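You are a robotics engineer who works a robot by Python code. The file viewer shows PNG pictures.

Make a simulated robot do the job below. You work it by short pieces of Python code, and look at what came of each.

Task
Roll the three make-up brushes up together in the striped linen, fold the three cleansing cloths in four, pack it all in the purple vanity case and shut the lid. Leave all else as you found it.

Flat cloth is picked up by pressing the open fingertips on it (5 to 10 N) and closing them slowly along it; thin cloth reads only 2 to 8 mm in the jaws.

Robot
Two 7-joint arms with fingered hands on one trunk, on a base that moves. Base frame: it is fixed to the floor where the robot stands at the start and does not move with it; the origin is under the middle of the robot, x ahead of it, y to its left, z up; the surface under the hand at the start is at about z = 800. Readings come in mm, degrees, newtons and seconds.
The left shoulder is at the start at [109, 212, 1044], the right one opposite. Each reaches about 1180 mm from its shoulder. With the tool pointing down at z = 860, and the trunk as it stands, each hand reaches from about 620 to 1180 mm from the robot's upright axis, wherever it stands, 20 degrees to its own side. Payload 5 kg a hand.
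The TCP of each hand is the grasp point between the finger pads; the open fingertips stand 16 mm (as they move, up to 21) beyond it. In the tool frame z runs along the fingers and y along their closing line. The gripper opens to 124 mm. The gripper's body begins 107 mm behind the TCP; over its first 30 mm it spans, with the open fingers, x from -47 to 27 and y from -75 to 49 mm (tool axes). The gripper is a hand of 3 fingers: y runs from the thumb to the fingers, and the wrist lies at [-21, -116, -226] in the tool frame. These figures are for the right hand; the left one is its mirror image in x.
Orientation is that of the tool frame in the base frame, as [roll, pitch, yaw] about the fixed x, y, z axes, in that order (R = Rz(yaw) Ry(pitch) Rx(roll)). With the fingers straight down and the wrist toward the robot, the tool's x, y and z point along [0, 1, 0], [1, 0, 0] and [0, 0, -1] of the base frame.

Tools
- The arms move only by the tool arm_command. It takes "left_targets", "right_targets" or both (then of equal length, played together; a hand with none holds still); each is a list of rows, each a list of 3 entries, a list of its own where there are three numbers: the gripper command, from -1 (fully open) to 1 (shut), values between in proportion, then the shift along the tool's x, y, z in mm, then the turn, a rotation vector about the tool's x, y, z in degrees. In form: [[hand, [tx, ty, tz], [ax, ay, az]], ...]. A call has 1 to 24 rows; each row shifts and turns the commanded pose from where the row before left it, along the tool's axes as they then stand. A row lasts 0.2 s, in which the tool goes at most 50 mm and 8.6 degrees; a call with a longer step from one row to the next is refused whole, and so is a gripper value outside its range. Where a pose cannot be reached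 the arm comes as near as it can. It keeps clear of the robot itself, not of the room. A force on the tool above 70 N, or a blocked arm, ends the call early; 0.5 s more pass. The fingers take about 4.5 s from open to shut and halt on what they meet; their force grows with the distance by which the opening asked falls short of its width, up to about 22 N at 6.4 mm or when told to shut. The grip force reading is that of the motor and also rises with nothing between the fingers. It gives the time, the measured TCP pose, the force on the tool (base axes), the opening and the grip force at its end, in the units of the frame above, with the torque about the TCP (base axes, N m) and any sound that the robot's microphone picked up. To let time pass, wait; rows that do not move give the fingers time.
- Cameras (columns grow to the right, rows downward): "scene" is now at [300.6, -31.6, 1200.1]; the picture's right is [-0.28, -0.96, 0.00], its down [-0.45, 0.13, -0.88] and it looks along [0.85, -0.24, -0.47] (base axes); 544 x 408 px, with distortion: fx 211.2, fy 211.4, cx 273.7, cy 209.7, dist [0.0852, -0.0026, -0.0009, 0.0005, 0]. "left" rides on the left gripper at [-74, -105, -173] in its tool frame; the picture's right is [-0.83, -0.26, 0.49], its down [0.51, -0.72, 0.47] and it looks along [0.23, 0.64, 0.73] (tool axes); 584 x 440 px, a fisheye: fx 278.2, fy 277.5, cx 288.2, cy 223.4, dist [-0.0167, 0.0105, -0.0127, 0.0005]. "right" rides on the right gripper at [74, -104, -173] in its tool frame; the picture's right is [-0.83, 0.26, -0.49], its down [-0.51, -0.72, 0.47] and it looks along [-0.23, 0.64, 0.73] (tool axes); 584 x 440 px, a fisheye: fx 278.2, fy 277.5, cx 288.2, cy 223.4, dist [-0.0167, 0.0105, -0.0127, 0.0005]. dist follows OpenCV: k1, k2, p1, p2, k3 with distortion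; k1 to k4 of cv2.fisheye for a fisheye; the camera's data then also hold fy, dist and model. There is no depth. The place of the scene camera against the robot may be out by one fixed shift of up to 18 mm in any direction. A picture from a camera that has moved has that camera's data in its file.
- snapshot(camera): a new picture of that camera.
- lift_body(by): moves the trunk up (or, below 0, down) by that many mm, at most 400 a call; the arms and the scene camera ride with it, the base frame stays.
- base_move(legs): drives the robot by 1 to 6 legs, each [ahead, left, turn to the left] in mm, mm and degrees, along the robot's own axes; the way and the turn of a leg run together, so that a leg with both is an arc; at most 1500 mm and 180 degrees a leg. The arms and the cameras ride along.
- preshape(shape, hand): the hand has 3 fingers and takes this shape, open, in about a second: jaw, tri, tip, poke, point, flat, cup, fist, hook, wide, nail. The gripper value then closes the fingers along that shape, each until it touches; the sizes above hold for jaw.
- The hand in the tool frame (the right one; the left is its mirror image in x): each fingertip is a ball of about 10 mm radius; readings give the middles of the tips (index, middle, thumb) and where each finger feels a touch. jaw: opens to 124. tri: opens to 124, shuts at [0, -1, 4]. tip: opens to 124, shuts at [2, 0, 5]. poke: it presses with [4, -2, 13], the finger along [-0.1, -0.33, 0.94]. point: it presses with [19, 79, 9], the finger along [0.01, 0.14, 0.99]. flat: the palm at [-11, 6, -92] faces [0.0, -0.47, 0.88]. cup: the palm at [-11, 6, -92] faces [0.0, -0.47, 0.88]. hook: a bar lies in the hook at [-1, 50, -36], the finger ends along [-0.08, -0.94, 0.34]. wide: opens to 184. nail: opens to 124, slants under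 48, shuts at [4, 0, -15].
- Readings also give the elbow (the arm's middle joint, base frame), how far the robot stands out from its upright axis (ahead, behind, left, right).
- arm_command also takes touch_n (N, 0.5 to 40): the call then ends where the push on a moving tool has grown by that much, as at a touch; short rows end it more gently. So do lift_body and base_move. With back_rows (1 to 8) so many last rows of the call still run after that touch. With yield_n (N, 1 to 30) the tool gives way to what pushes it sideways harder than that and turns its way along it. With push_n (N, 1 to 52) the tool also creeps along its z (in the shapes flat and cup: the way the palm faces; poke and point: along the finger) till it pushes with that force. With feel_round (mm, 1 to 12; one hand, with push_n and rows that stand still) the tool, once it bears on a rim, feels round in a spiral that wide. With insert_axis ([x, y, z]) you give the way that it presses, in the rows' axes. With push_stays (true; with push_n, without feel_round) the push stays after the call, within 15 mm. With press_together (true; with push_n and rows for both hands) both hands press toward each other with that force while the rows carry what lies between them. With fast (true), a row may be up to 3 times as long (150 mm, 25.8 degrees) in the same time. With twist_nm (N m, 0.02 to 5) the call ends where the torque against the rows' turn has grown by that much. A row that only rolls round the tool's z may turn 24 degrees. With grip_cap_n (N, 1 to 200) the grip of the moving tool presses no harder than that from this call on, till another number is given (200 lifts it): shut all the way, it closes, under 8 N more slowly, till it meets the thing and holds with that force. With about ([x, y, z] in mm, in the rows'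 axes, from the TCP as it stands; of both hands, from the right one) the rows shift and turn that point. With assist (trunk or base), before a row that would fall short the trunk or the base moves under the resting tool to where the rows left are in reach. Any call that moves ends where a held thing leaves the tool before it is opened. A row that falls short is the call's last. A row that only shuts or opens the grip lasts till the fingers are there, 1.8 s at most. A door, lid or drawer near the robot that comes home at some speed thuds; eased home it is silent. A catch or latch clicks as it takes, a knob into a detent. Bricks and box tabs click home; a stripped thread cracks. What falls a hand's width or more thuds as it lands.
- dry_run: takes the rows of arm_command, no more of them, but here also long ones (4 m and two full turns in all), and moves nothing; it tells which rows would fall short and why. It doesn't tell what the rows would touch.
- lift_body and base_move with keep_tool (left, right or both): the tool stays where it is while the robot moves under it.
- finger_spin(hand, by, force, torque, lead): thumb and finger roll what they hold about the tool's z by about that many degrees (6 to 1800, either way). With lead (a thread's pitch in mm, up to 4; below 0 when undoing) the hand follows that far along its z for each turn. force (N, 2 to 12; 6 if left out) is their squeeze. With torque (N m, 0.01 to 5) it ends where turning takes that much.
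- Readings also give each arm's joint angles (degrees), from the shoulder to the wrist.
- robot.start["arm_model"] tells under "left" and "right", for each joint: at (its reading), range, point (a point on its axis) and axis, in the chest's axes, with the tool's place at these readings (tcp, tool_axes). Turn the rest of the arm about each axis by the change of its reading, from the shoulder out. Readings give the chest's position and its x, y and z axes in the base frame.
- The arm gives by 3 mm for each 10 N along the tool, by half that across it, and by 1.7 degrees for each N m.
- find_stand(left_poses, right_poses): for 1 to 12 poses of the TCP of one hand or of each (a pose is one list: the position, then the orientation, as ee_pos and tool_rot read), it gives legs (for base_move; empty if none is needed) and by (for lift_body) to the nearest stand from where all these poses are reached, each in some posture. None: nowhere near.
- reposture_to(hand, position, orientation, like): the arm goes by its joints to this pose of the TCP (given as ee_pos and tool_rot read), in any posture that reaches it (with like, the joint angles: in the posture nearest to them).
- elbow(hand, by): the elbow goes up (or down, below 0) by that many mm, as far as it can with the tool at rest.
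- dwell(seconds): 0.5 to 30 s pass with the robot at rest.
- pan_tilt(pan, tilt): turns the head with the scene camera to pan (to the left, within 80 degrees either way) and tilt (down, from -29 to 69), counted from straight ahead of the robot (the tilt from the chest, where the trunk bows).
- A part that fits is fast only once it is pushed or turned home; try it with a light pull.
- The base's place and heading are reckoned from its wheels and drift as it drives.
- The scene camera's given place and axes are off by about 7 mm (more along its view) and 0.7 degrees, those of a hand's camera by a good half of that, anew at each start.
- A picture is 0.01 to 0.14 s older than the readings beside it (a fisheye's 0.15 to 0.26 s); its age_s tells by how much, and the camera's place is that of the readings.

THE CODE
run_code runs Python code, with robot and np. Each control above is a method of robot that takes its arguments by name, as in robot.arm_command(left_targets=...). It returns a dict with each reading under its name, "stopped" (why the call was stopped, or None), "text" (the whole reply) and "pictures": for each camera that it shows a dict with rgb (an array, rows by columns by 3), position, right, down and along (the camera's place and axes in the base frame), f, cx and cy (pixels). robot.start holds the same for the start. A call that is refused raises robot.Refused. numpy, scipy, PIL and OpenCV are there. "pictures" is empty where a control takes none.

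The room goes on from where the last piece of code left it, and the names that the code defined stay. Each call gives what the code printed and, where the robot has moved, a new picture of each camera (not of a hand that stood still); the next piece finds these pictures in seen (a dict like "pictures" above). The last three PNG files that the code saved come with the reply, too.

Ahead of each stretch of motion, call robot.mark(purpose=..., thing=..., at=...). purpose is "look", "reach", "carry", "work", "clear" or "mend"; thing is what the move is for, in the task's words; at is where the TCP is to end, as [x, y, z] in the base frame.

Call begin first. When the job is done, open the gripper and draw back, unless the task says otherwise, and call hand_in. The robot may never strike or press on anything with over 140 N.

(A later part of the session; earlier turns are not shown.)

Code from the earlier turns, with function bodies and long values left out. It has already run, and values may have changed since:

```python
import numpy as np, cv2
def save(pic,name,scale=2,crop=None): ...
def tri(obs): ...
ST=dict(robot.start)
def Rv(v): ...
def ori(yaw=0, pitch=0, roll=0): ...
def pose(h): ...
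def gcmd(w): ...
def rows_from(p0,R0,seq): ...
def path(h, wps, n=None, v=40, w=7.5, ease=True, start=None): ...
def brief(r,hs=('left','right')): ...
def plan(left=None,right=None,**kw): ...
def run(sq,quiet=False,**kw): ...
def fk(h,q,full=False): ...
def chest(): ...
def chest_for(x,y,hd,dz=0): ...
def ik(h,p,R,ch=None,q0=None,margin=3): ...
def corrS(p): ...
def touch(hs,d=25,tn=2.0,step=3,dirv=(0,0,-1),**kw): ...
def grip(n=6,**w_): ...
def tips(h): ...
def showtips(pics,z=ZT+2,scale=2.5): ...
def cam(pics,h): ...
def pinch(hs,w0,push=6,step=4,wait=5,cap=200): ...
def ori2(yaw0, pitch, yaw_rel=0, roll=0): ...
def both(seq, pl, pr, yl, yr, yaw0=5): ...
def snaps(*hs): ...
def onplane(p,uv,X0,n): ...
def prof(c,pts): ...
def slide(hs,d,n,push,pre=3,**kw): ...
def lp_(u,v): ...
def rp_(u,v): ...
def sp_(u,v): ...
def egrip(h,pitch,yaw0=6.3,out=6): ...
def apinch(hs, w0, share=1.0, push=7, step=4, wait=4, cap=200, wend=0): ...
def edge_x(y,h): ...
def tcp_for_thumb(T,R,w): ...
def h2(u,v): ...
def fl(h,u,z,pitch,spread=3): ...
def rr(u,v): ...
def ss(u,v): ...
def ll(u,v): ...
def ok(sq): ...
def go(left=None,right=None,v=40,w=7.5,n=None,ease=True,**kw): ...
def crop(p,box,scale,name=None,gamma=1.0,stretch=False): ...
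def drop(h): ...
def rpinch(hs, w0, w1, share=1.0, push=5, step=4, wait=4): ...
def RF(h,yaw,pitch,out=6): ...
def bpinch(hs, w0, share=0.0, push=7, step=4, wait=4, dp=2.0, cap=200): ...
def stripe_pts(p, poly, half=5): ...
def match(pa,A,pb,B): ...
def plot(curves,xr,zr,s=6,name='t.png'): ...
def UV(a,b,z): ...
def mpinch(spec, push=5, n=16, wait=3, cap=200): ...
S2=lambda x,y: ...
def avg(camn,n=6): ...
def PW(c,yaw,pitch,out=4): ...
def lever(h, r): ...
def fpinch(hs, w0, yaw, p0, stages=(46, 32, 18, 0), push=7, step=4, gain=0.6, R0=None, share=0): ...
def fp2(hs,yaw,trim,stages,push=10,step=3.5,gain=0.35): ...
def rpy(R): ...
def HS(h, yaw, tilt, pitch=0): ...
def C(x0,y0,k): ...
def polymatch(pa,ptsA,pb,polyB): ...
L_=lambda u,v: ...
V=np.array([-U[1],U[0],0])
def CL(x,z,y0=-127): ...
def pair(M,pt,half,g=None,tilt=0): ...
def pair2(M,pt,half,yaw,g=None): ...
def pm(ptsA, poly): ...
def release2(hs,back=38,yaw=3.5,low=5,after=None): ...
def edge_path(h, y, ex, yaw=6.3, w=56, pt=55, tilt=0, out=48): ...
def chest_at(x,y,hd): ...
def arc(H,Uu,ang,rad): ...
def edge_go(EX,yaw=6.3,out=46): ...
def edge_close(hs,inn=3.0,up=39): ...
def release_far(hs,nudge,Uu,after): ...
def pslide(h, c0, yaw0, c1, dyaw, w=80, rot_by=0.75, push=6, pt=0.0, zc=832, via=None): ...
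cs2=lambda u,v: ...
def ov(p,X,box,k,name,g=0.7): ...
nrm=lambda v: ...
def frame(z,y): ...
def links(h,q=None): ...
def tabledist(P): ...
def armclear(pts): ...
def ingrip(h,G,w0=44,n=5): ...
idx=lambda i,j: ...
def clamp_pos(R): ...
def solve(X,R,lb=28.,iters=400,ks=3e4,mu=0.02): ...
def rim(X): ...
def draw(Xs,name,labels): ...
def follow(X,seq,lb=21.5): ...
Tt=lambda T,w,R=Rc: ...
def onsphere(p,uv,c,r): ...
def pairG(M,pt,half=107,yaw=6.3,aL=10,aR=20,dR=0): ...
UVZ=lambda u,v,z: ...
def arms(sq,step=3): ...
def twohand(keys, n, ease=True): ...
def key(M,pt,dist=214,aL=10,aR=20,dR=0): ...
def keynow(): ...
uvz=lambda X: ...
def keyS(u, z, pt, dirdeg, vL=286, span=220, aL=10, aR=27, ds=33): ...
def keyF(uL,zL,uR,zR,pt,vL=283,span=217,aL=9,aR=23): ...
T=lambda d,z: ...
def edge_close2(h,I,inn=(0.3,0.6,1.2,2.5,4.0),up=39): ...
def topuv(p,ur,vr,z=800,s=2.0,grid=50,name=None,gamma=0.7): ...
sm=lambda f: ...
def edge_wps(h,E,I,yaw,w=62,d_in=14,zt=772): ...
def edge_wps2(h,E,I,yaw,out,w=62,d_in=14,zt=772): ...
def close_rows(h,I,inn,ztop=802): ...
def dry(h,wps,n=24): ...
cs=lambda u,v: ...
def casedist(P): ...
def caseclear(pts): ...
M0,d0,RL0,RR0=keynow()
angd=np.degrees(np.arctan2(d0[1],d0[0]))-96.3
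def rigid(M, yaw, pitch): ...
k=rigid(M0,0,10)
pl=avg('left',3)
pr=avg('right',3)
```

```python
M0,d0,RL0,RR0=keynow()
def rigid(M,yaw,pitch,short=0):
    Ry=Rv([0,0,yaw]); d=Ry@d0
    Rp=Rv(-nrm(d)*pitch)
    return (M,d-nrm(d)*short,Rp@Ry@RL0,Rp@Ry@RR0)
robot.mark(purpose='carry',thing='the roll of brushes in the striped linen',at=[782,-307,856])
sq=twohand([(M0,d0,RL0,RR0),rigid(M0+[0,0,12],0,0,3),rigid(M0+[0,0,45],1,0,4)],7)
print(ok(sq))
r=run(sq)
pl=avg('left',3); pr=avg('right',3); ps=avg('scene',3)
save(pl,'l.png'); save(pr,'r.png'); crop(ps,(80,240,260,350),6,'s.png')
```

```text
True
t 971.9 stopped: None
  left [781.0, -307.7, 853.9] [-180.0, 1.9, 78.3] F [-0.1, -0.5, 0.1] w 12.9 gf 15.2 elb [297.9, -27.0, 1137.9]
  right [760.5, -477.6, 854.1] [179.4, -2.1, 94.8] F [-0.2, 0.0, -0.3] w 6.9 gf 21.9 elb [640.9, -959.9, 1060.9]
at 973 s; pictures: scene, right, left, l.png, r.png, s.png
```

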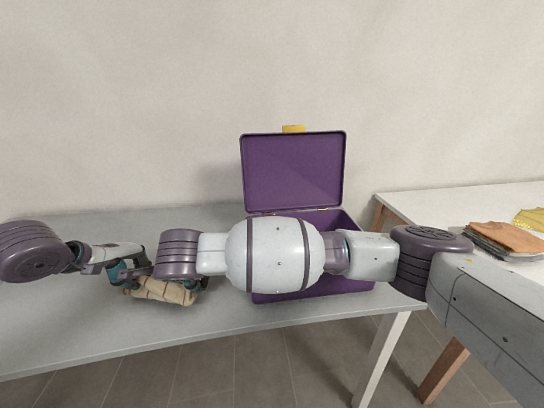

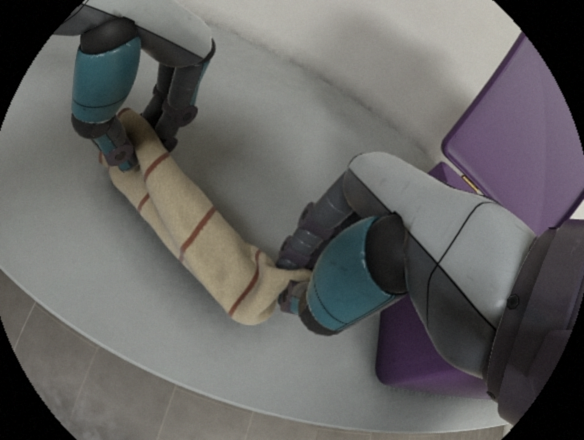

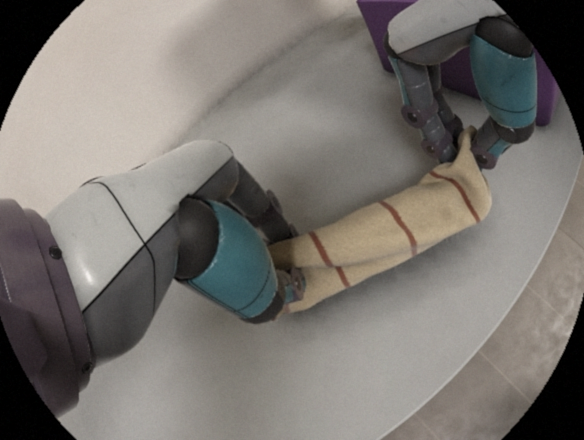

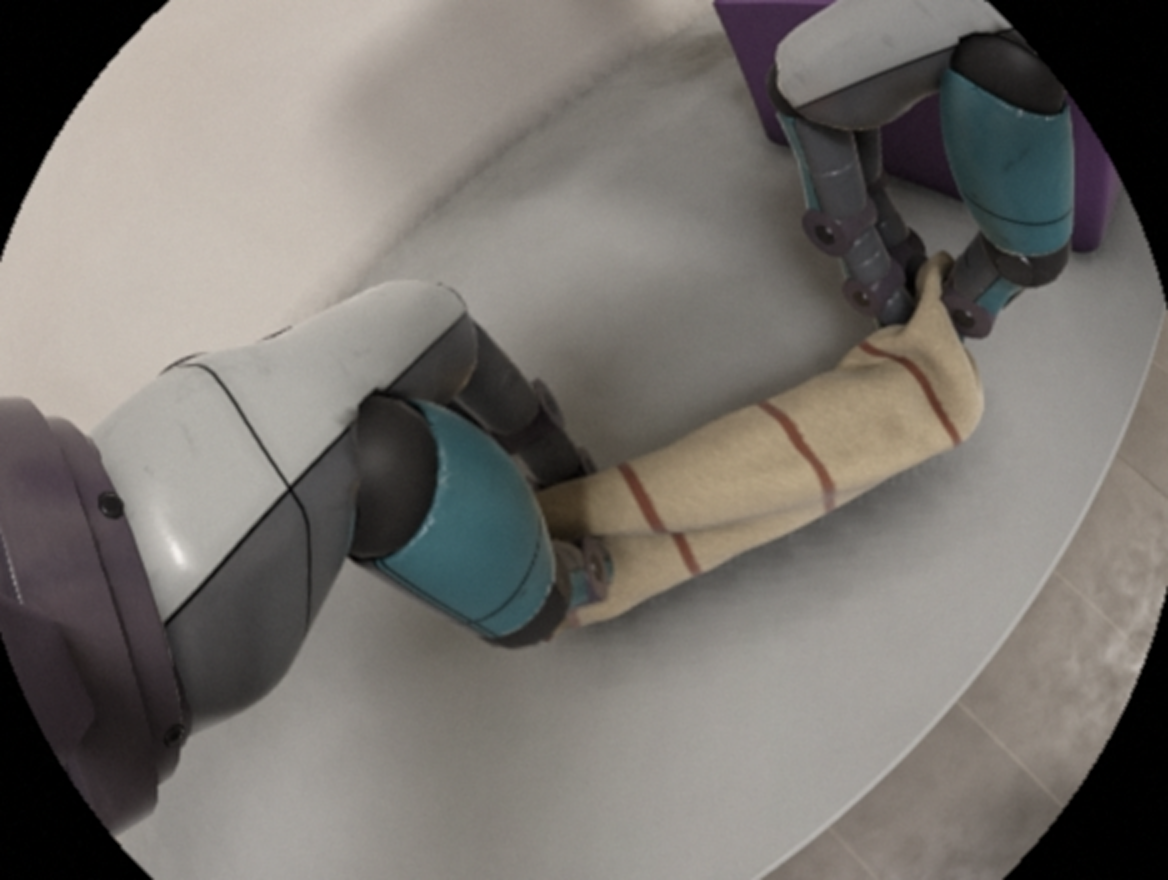

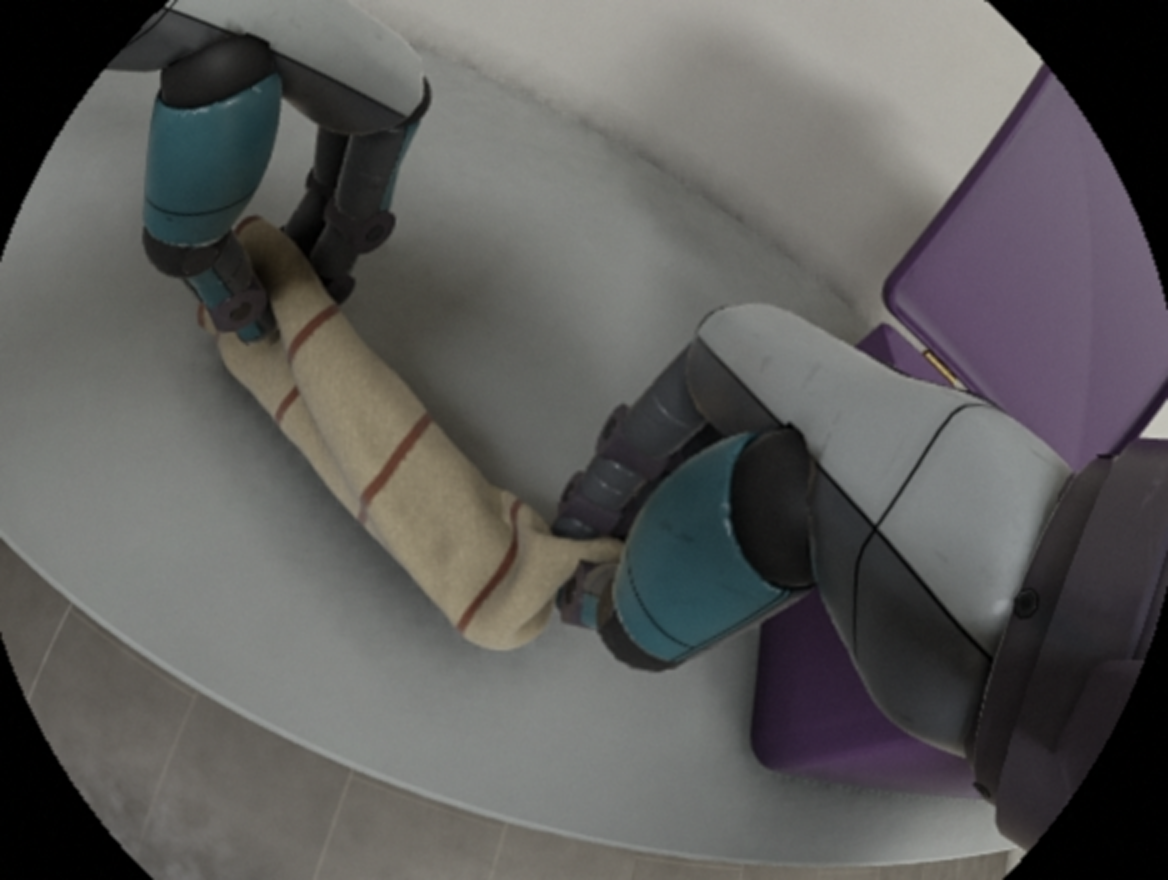

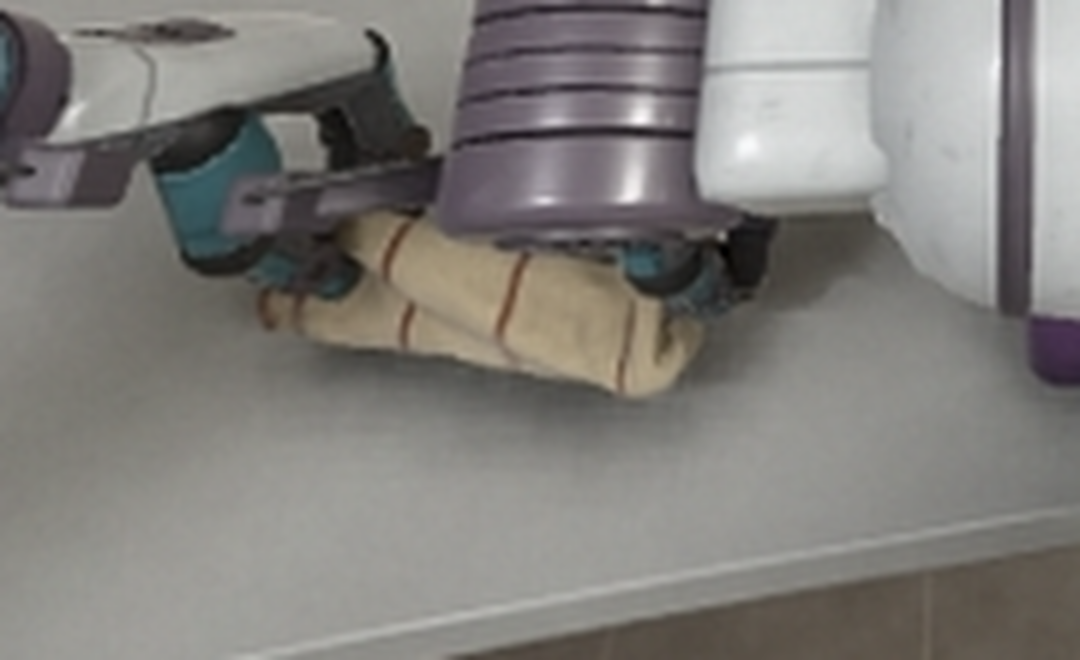

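```python
r=robot.snapshot(camera='left'); print(r['text'][:1500])
pl=avg('left',6); pr=avg('right',6); ps=avg('scene',6)
crop(pr,(70,80,330,340),4.5,'r.png',gamma=0.7)
crop(pl,(250,100,510,340),4.5,'l.png',gamma=0.7)
crop(ps,(105,255,225,325),9,'s.png',gamma=0.8)
```

```text
taken
at 973 s; pictures: r.png, l.png, s.png
```

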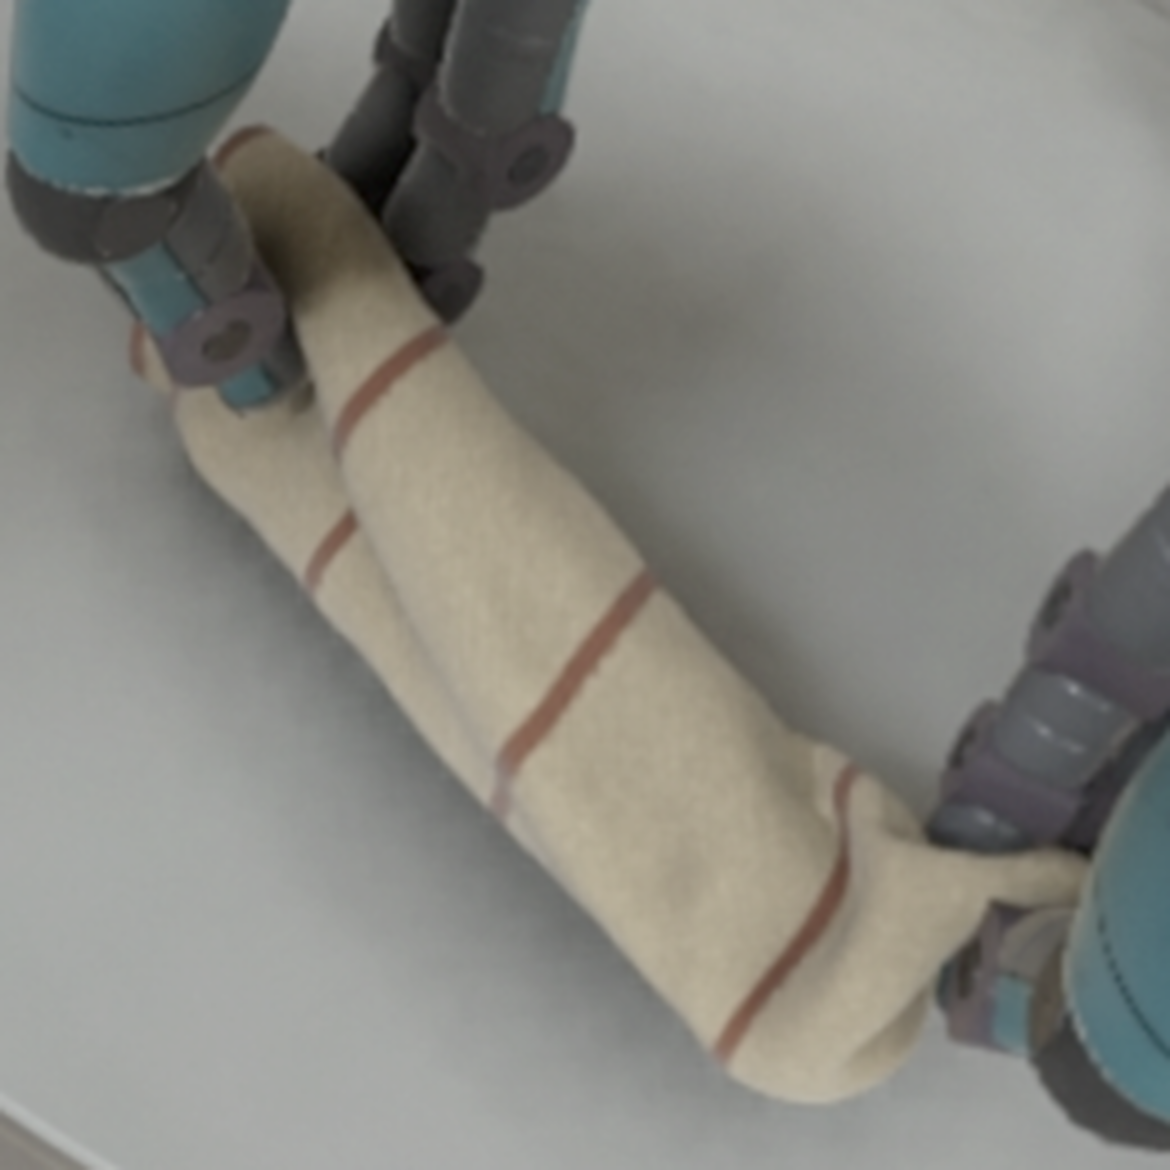

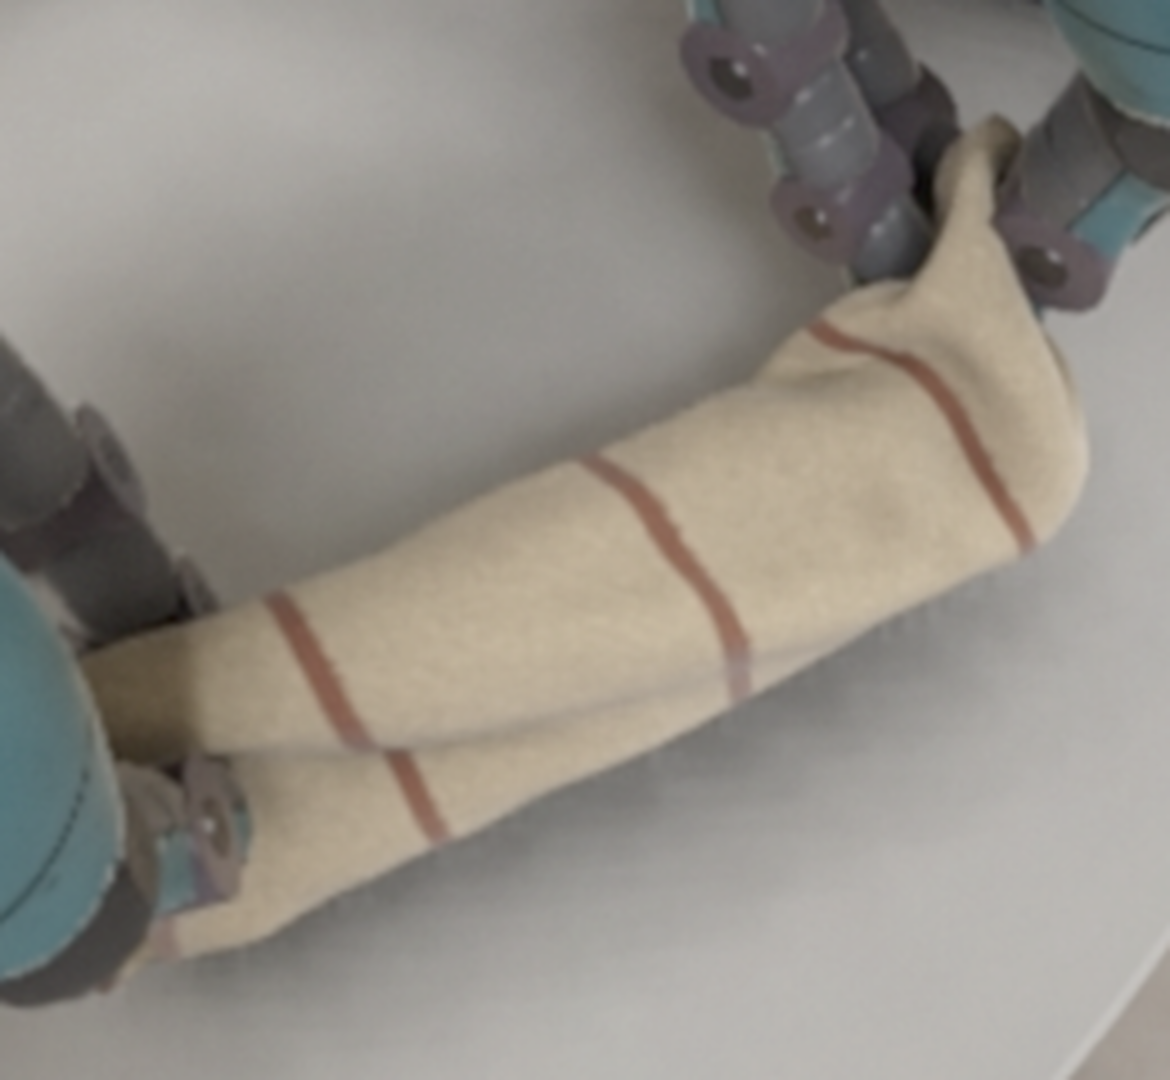

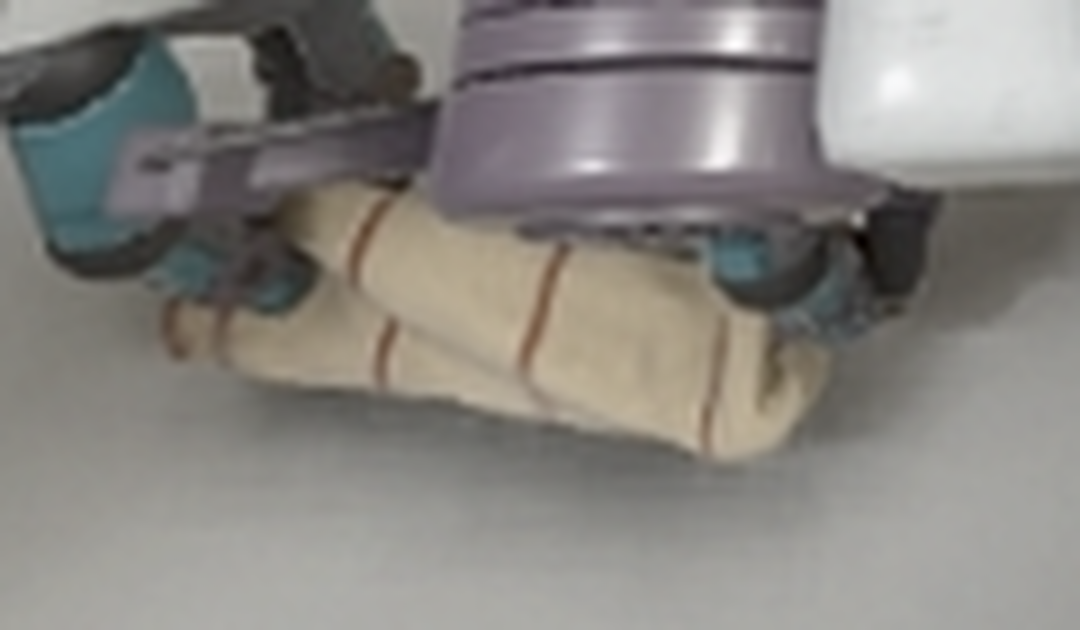

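```python
cr=C(70,80,4.5); cl=C(250,100,4.5); cs=C(105,255,9)
try:
    for nm,a,b,c in [('s1',(312,590),(440,838),(382,385)),('s2',(498,815),(740,698),(545,415)),('s3',(722,1058),(1028,548),(708,450)),('s1top',(445,333),(275,595),(392,195)),('s2top',(652,575),(590,455),(565,248))]:
        print(nm,tri([(pr,cr(*a)),(pl,cl(*b))]), tri([(pr,cr(*a)),(pl,cl(*b)),(ps,np.array(cs(*c))-[2.5,0])]))
except Exception as e:
    print(e); print(cr((1,2)))
print(ST['left_opening'] if 'left_opening' in ST else [k for k in ST.keys()])
print(tips('left'),tips('right'))
```

```text
s1 (array([ 753.51, -342.61,  829.92]), [0.4, 0.4]) (array([ 749.87, -344.38,  839.33]), [2.0, 1.3, 1.7])
s2 (array([ 736.02, -396.02,  835.02]), [0.2, 0.2]) (array([ 735.02, -396.04,  840.11]), [1.4, 1.2, 2.1])
s3 (array([ 717.32, -447.12,  843.  ]), [0.0, 0.0]) (array([ 718.54, -447.97,  842.37]), [1.2, 1.1, 2.2])
s1top (array([ 777.1 , -347.35,  882.42]), [0.2, 0.2]) (array([ 774.97, -348.33,  888.05]), [2.4, 1.8, 3.8])
s2top (array([ 767.05, -397.77,  873.31]), [0.0, 0.0]) (array([ 766.62, -397.7 ,  874.91]), [0.7, 0.6, 1.1])
['stopped', 'text', 't', 'left_ee_pos', 'left_tool_rot', 'left_wrist_force', 'left_ft_torque', 'left_gripper_width', 'left_grip_force', 'left_shape', 'left_fingertips', 'left_joint angles', 'left_elbow', 'right_ee_pos', 'right_tool_rot', 'right_wrist_force', 'right_ft_torque', 'right_gripper_width', 'right_grip_force', 'right_shape', 'right_fingertips', 'right_joint angles', 'right_elbow', 'trunk travel left (down, up)', 'robot x, y, heading', 'stands out', 'chest position', 'chest axes', 'head pan, tilt', 'pictures', 'arm_model', "left joints allow a turn about the tool's z of", "right joints allow a turn about the tool's z of", 'right_touch', 'stopped in row 6 (right hand)', 'left_touch',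 'stopped in row 3 (left hand)', 'left_mean force', 'right_mean force', 'heard', 'stopped in row 13 (left hand)', 'stopped in row 7 (right hand)', 'stopped in row 4 (left hand)', 'stopped in row 4 (right hand)', 'stopped in row 1 (right hand)', 'stopped in row 12 (right hand)', 'stopped in row 3 (right hand)', 'stopped in row 2 (right hand)', 'stopped in row 6 (left hand)', 'stopped in row 5 (right hand)', 'taken', 'stopped in row 5 (left hand)', 'left_still pressing with', 'right hand out of reach, approached as far as the arm can', 'left hand out of reach, approached as far as the arm can', 'stopped in row 10 (right hand)', 'stopped in row 9 (right hand)', 'stopped in row 8 (right hand)', 'the left forearm leant on something, up to 29 N', 'stops so far', 'stopped in row 7 (left hand)', 'the left forearm leant on something, up to 13 N']
[[ 791.85 -317.93  850.56]
 [ 796.77 -295.64  850.8 ]
 [ 774.05 -307.71  853.25]] [[ 769.71 -468.48  850.91]
 [ 770.53 -491.49  850.65]
 [ 753.41 -480.28  853.45]]
at 973 s; pictures: none, as the robot has not moved
```

```python
M0,d0,RL0,RR0=keynow()
yaw=96.3-np.degrees(np.arctan2(d0[1],d0[0])); print(yaw, np.linalg.norm(d0))
keys=[(M0,d0,RL0,RR0),rigid(UVZ(726,-484,925),1,1),rigid(UVZ(746,-545,995),3,4),rigid(UVZ(800,-700,1012),6,9),rigid(UVZ(862,-885,990),yaw-4,14)]
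sq=twohand(keys,24)
print([ (uvz(p[0]).astype(int).tolist()) for p in sq['right'][::2]])
assert ok(sq)
robot.mark(purpose='carry',thing='the roll of brushes in the striped linen',at=[float(x) for x in sq['left'][-1][0]])
r=run(sq)
pl=avg('left',4); pr=avg('right',4); ps=avg('scene',3)
save(pl,'l.png'); save(pr,'r.png'); save(ps,'s.png')
```

```text
13.180004361820238 171.13240487996427
[[704, -559, 868], [707, -565, 915], [714, -583, 956], [727, -618, 990], [741, -655, 1001], [757, -699, 1007], [775, -746, 1011], [792, -791, 1012], [808, -835, 1011], [824, -879, 1007], [839, -923, 1000], [853, -962, 992]]
t 978.1 stopped: None
  left [949.8, -699.2, 990.9] [165.9, 0.7, 87.1] F [-0.1, -0.6, -0.2] w 4.8 gf 22.0 elb [575.1, -279.0, 1143.2]
  right [956.5, -871.0, 990.2] [165.8, 0.9, 104.0] F [0.1, 0.0, -0.5] w 6.9 gf 22.5 elb [501.1, -1256.0, 1146.2]
at 978 s; pictures: scene, right, left, l.png, r.png, s.png
```

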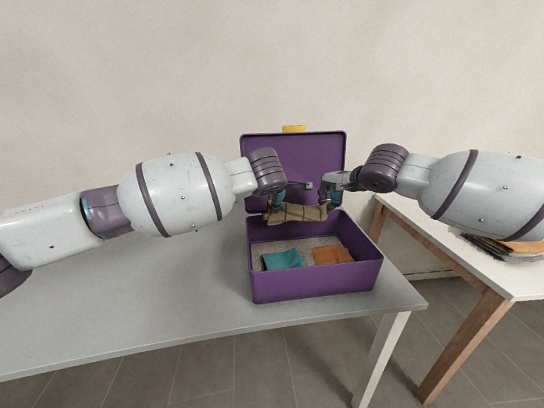

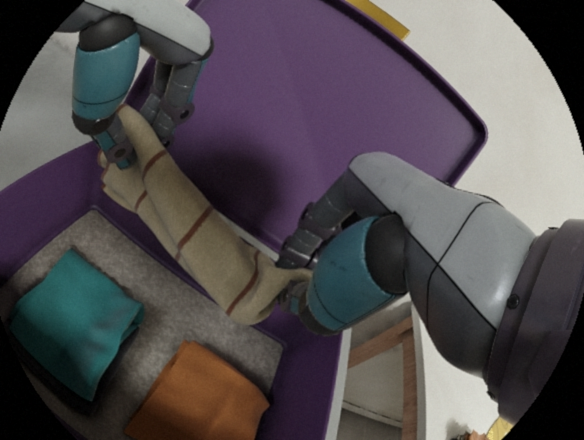

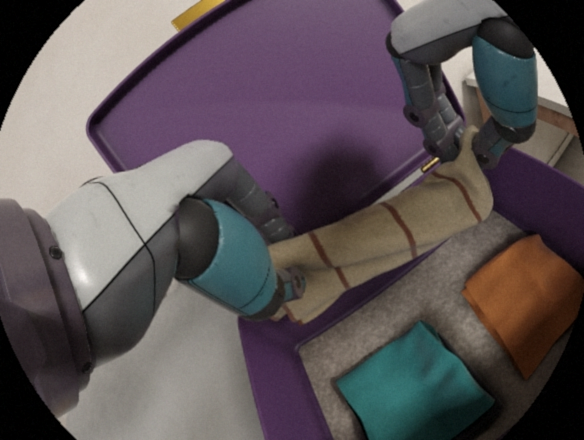

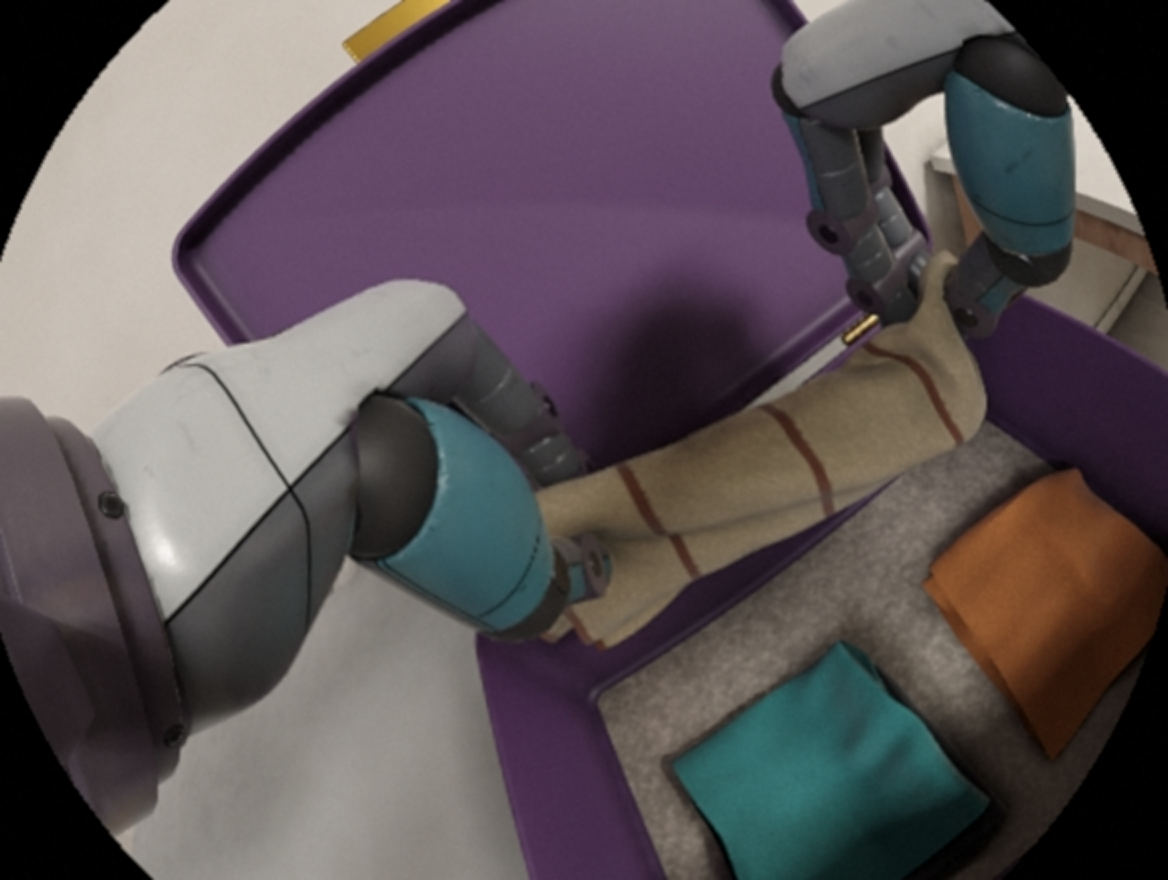

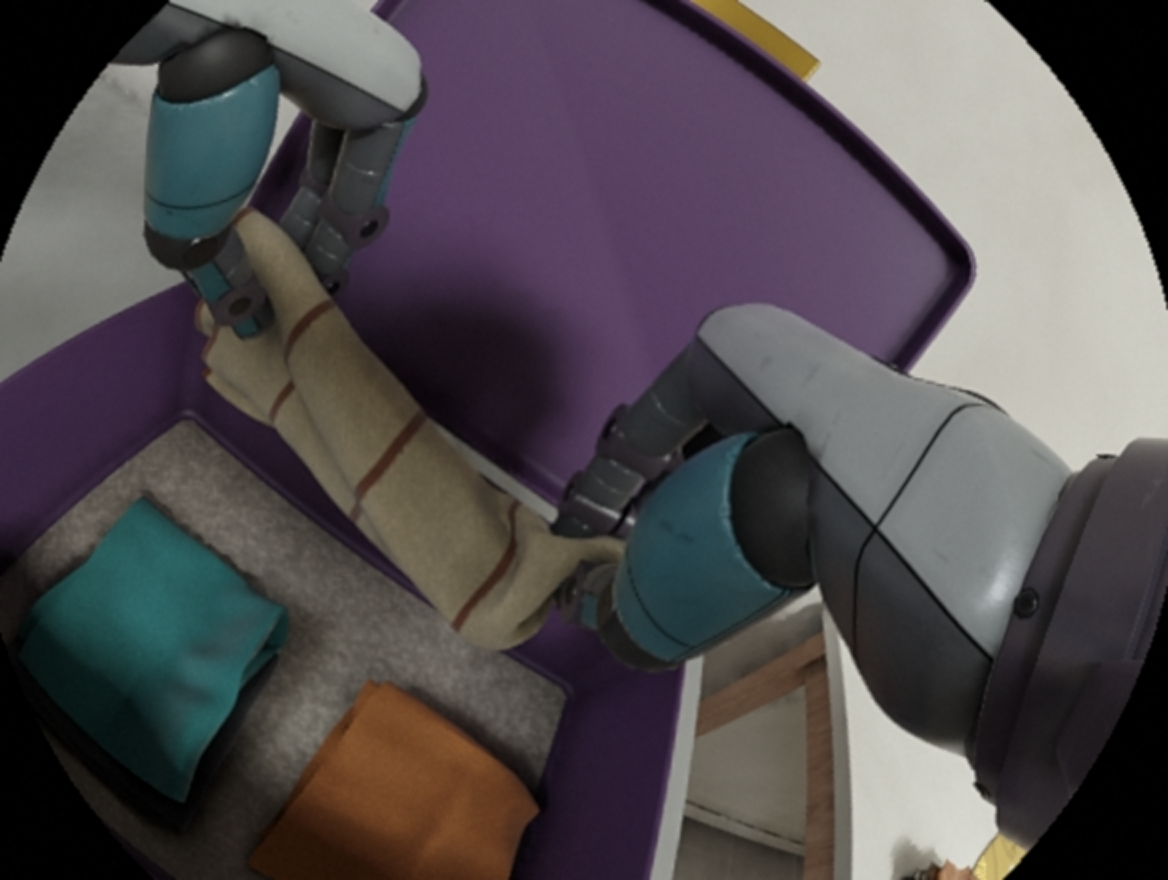

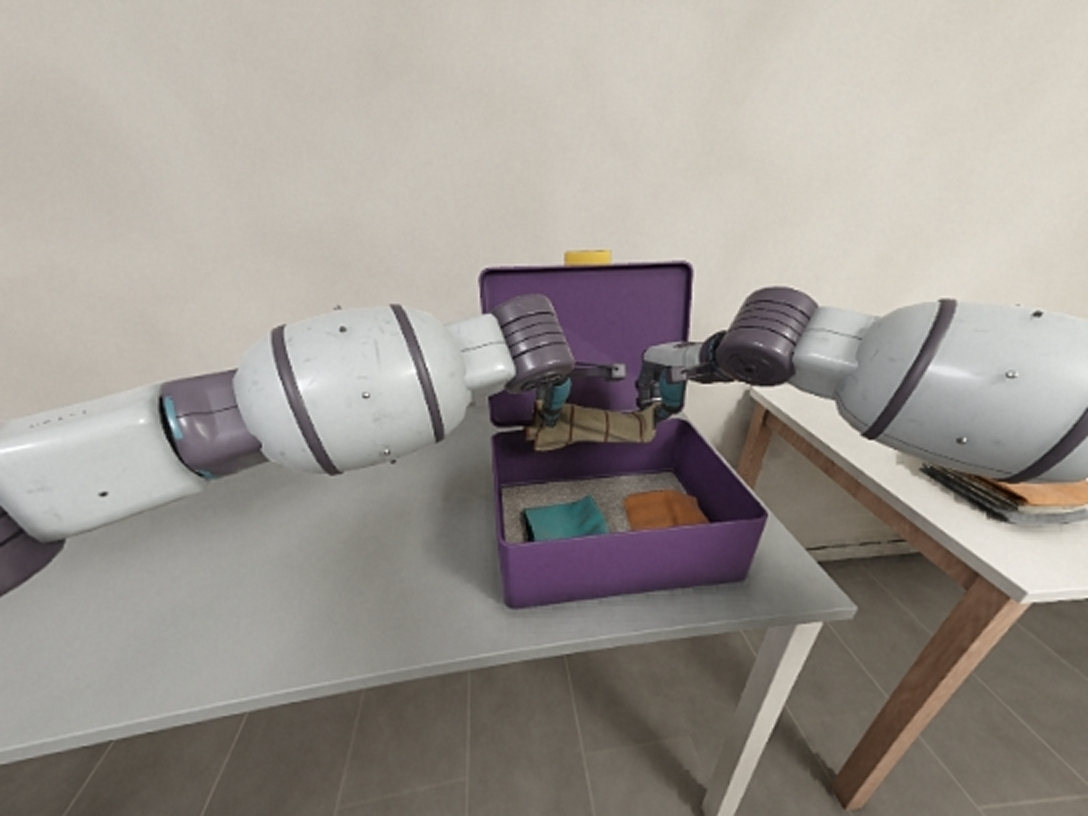

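```python
h=lambda x,y:(x/2-0.25,y/2-0.25)
def T(nm,a,b):
    X,e=tri([(pr,h(*a)),(pl,h(*b))]); print(nm,uvz(X),e)
T('s1 low',(272,424),(696,575)); T('s2 low',(356,517),(828,512)); T('s3 low',(457,626),(960,442))
T('s1 top',(332,302),(622,467)); T('s2 top',(424,415),(765,406)); T('s3 top',(516,503),(863,345))
T('left corner',(205,375),(600,647))
T('floor BL',(187,415),(594,697)); T('floor BR',(570,692),(990,418))
T('teal far L',(144,497),(673,765)); T('teal far R',(283,608),(842,643))
T('orange far L',(372,683),(927,580)); T('orange far R',(537,810),(1075,470))
PL_above,PR_above,PS_above=pl,pr,ps
crop(pl,(40,0,300,200),4.5,'l.png',gamma=0.7); crop(pr,(300,0,540,200),4.5,'r.png',gamma=0.7); crop(ps,(230,110,400,310),5,'s.png',gamma=0.7)
print(uvz(pose('left')[0]),uvz(pose('right')[0]))
```

```text
s1 low [ 847. -836.  961.] [1.2, 1.2]
s2 low [ 830. -889.  967.] [0.1, 0.1]
s3 low [ 810. -940.  975.] [0.1, 0.1]
s1 top [ 855. -838. 1021.] [0.1, 0.1]
s2 top [ 850. -889. 1009.] [0.0, 0.0]
s3 top [ 848. -933. 1004.] [0.9, 0.9]
left corner [ 864. -779.  934.] [1.0, 1.0]
floor BL [ 918. -721.  816.] [1.1, 1.1]
floor BR [  884. -1038.   861.] [5.0, 5.0]
teal far L [ 841. -756.  826.] [0.6, 0.6]
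teal far R [ 832. -874.  859.] [0.1, 0.1]
orange far L [ 837. -936.  839.] [1.1, 1.1]
orange far R [  816. -1054.   840.] [1.1, 1.1]
[ 867. -799.  991.] [ 855. -971.  990.]
at 978 s; pictures: l.png, r.png, s.png
```

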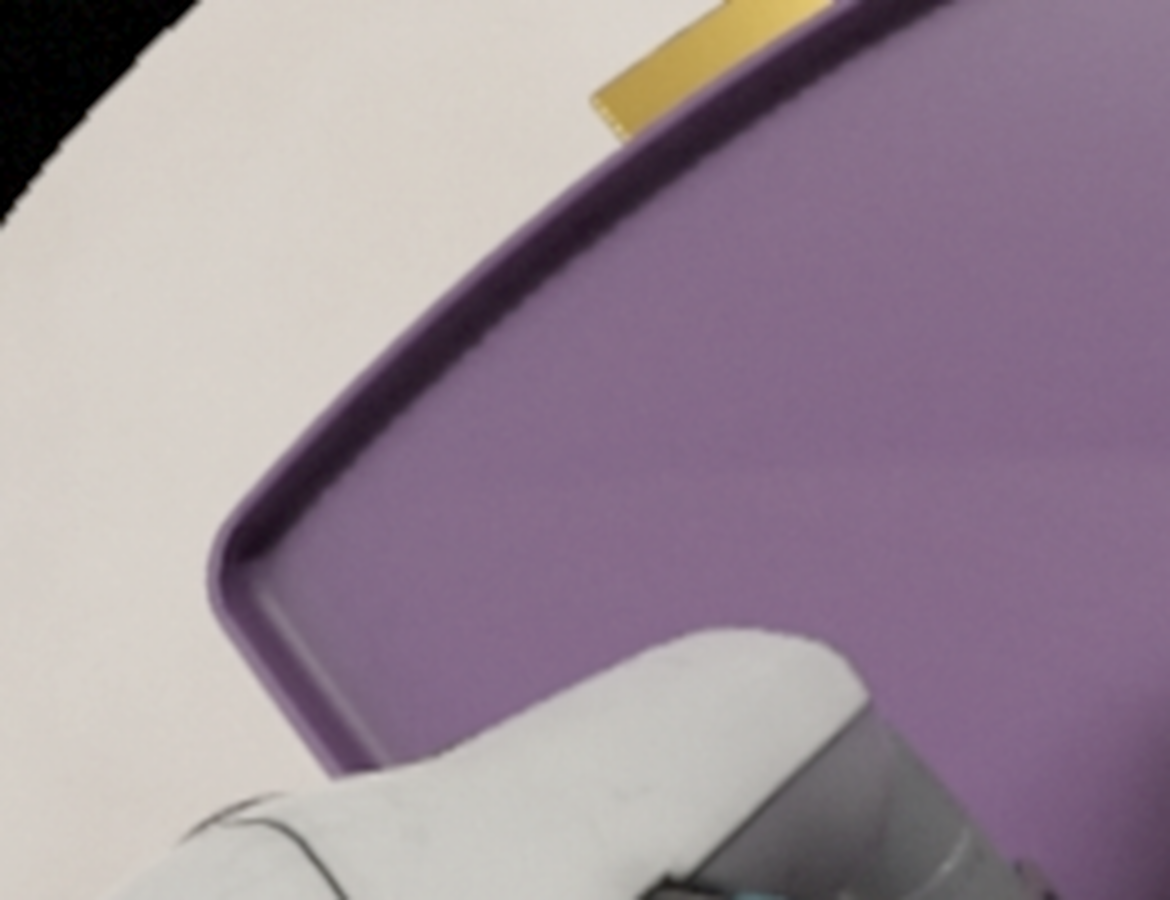

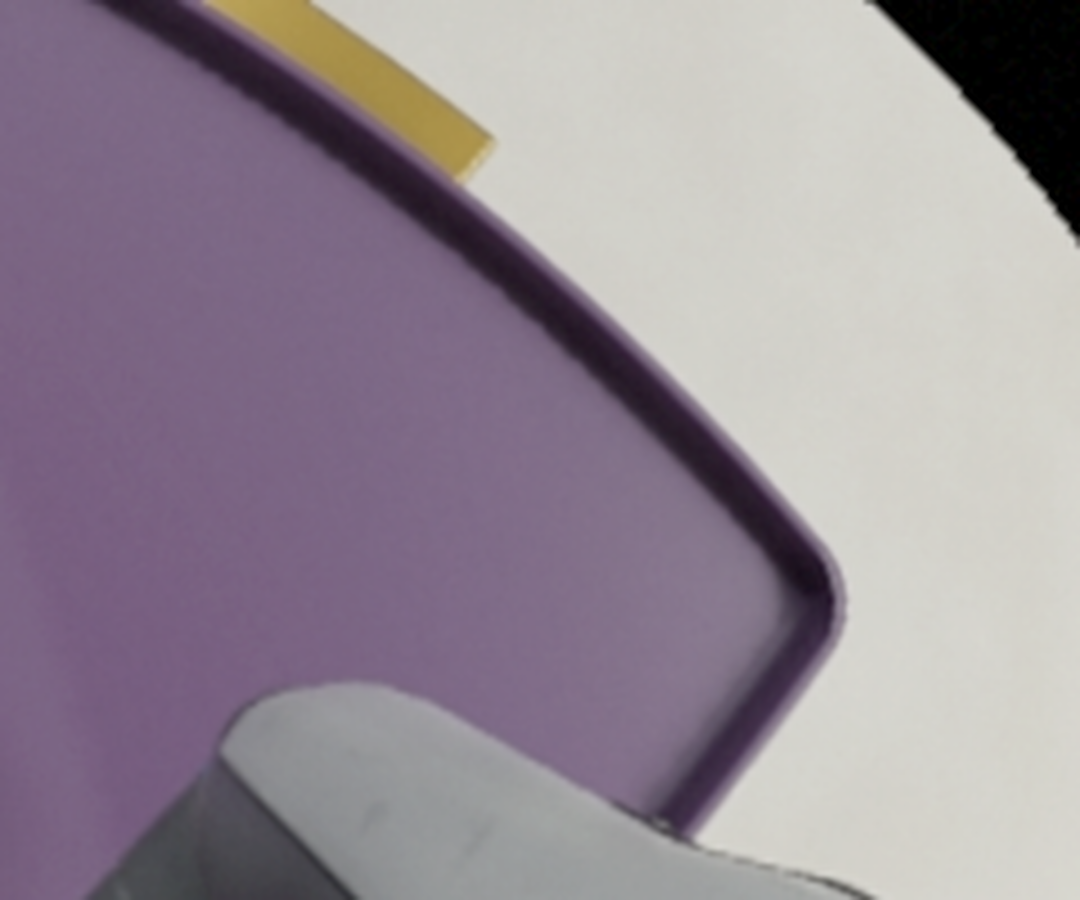

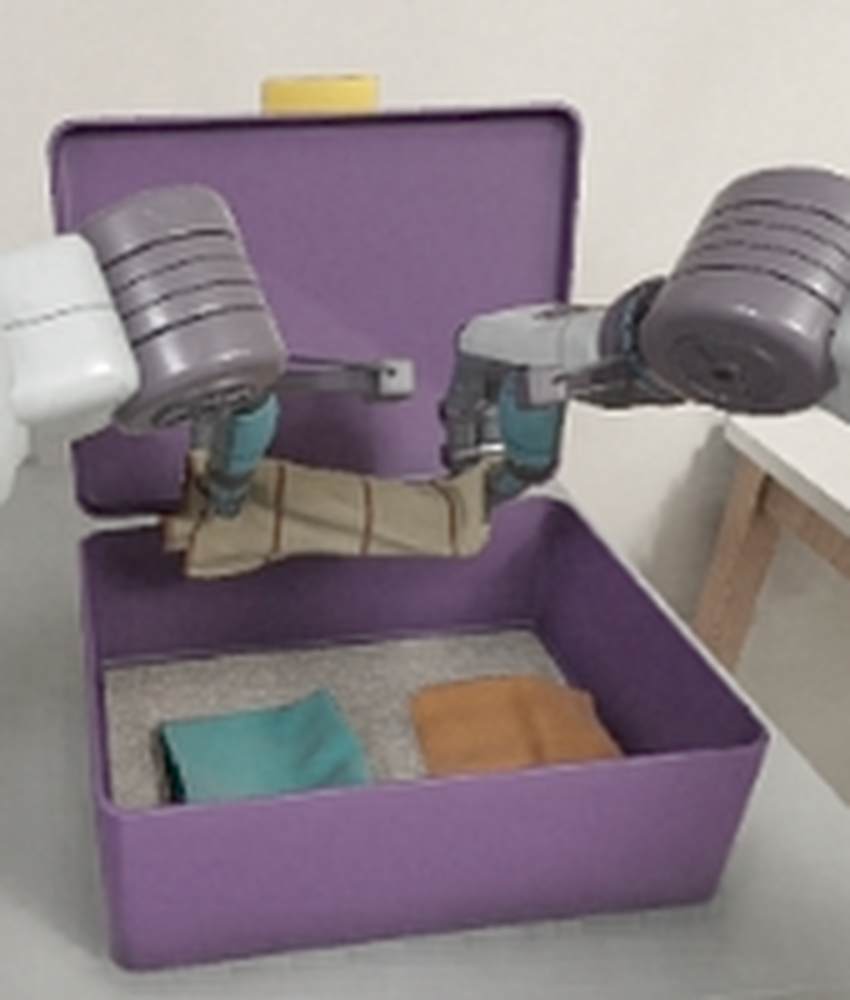

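```python
pL,RL=pose('left'); pR,RR=pose('right')
Rp=Rv(-V*3); RL2=Rv([0,0,3])@Rp@RL; RR2=Rv([0,0,1])@Rp@RR
print(RL2[:,2],RR2[:,2])
robot.mark(purpose='carry',thing='the roll of brushes in the striped linen',at=[float(x) for x in UVZ(882,-803,835)])
sq=plan(left=[(UVZ(874,-802,930),RL2),(UVZ(877,-803,872),RL2)],right=[(UVZ(874,-973,930),RR2),(UVZ(881,-974,872),RR2)],n=9)
assert ok(sq)
r=run(sq)
if not r['stopped']:
    sq=plan(left=[(UVZ(883,-803,832),RL2)],right=[(UVZ(887,-974,828),RR2)],n=10,ease=False)
    r=run(sq,touch_n=2.5)
print(uvz(pose('left')[0]),uvz(pose('right')[0]))
pl=avg('left',4); pr=avg('right',4); ps=avg('scene',3)
crop(pl,(0,0,584,440),2,'l.png',gamma=0.7); crop(pr,(0,0,584,440),2,'r.png',gamma=0.7)
```

```text
[ 0.29 -0.   -0.96] [ 0.29  0.06 -0.96]
t 980.5 stopped: None
  left [959.2, -702.6, 871.2] [163.0, 0.5, 89.9] F [-0.1, -0.6, -0.3] w 4.8 gf 21.9 elb [567.0, -293.0, 1076.0]
  right [982.9, -870.9, 871.5] [162.8, 1.3, 104.8] F [0.0, -0.2, -0.3] w 6.9 gf 22.2 elb [502.0, -1243.0, 1093.2]
t 983.2 stopped: None
  left [965.6, -700.4, 833.1] [162.9, 0.1, 90.2] F [-0.7, -0.2, 0.9] w 4.8 gf 22.0 elb [564.0, -299.9, 1058.8]
  right [987.2, -870.6, 828.5] [162.8, 1.3, 105.3] F [0.7, -0.3, 0.3] w 6.9 gf 22.5 elb [503.0, -1235.1, 1076.8]
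[ 883. -802.  833.] [ 886. -974.  828.]
at 983 s; pictures: scene, right, left, l.png, r.png
```

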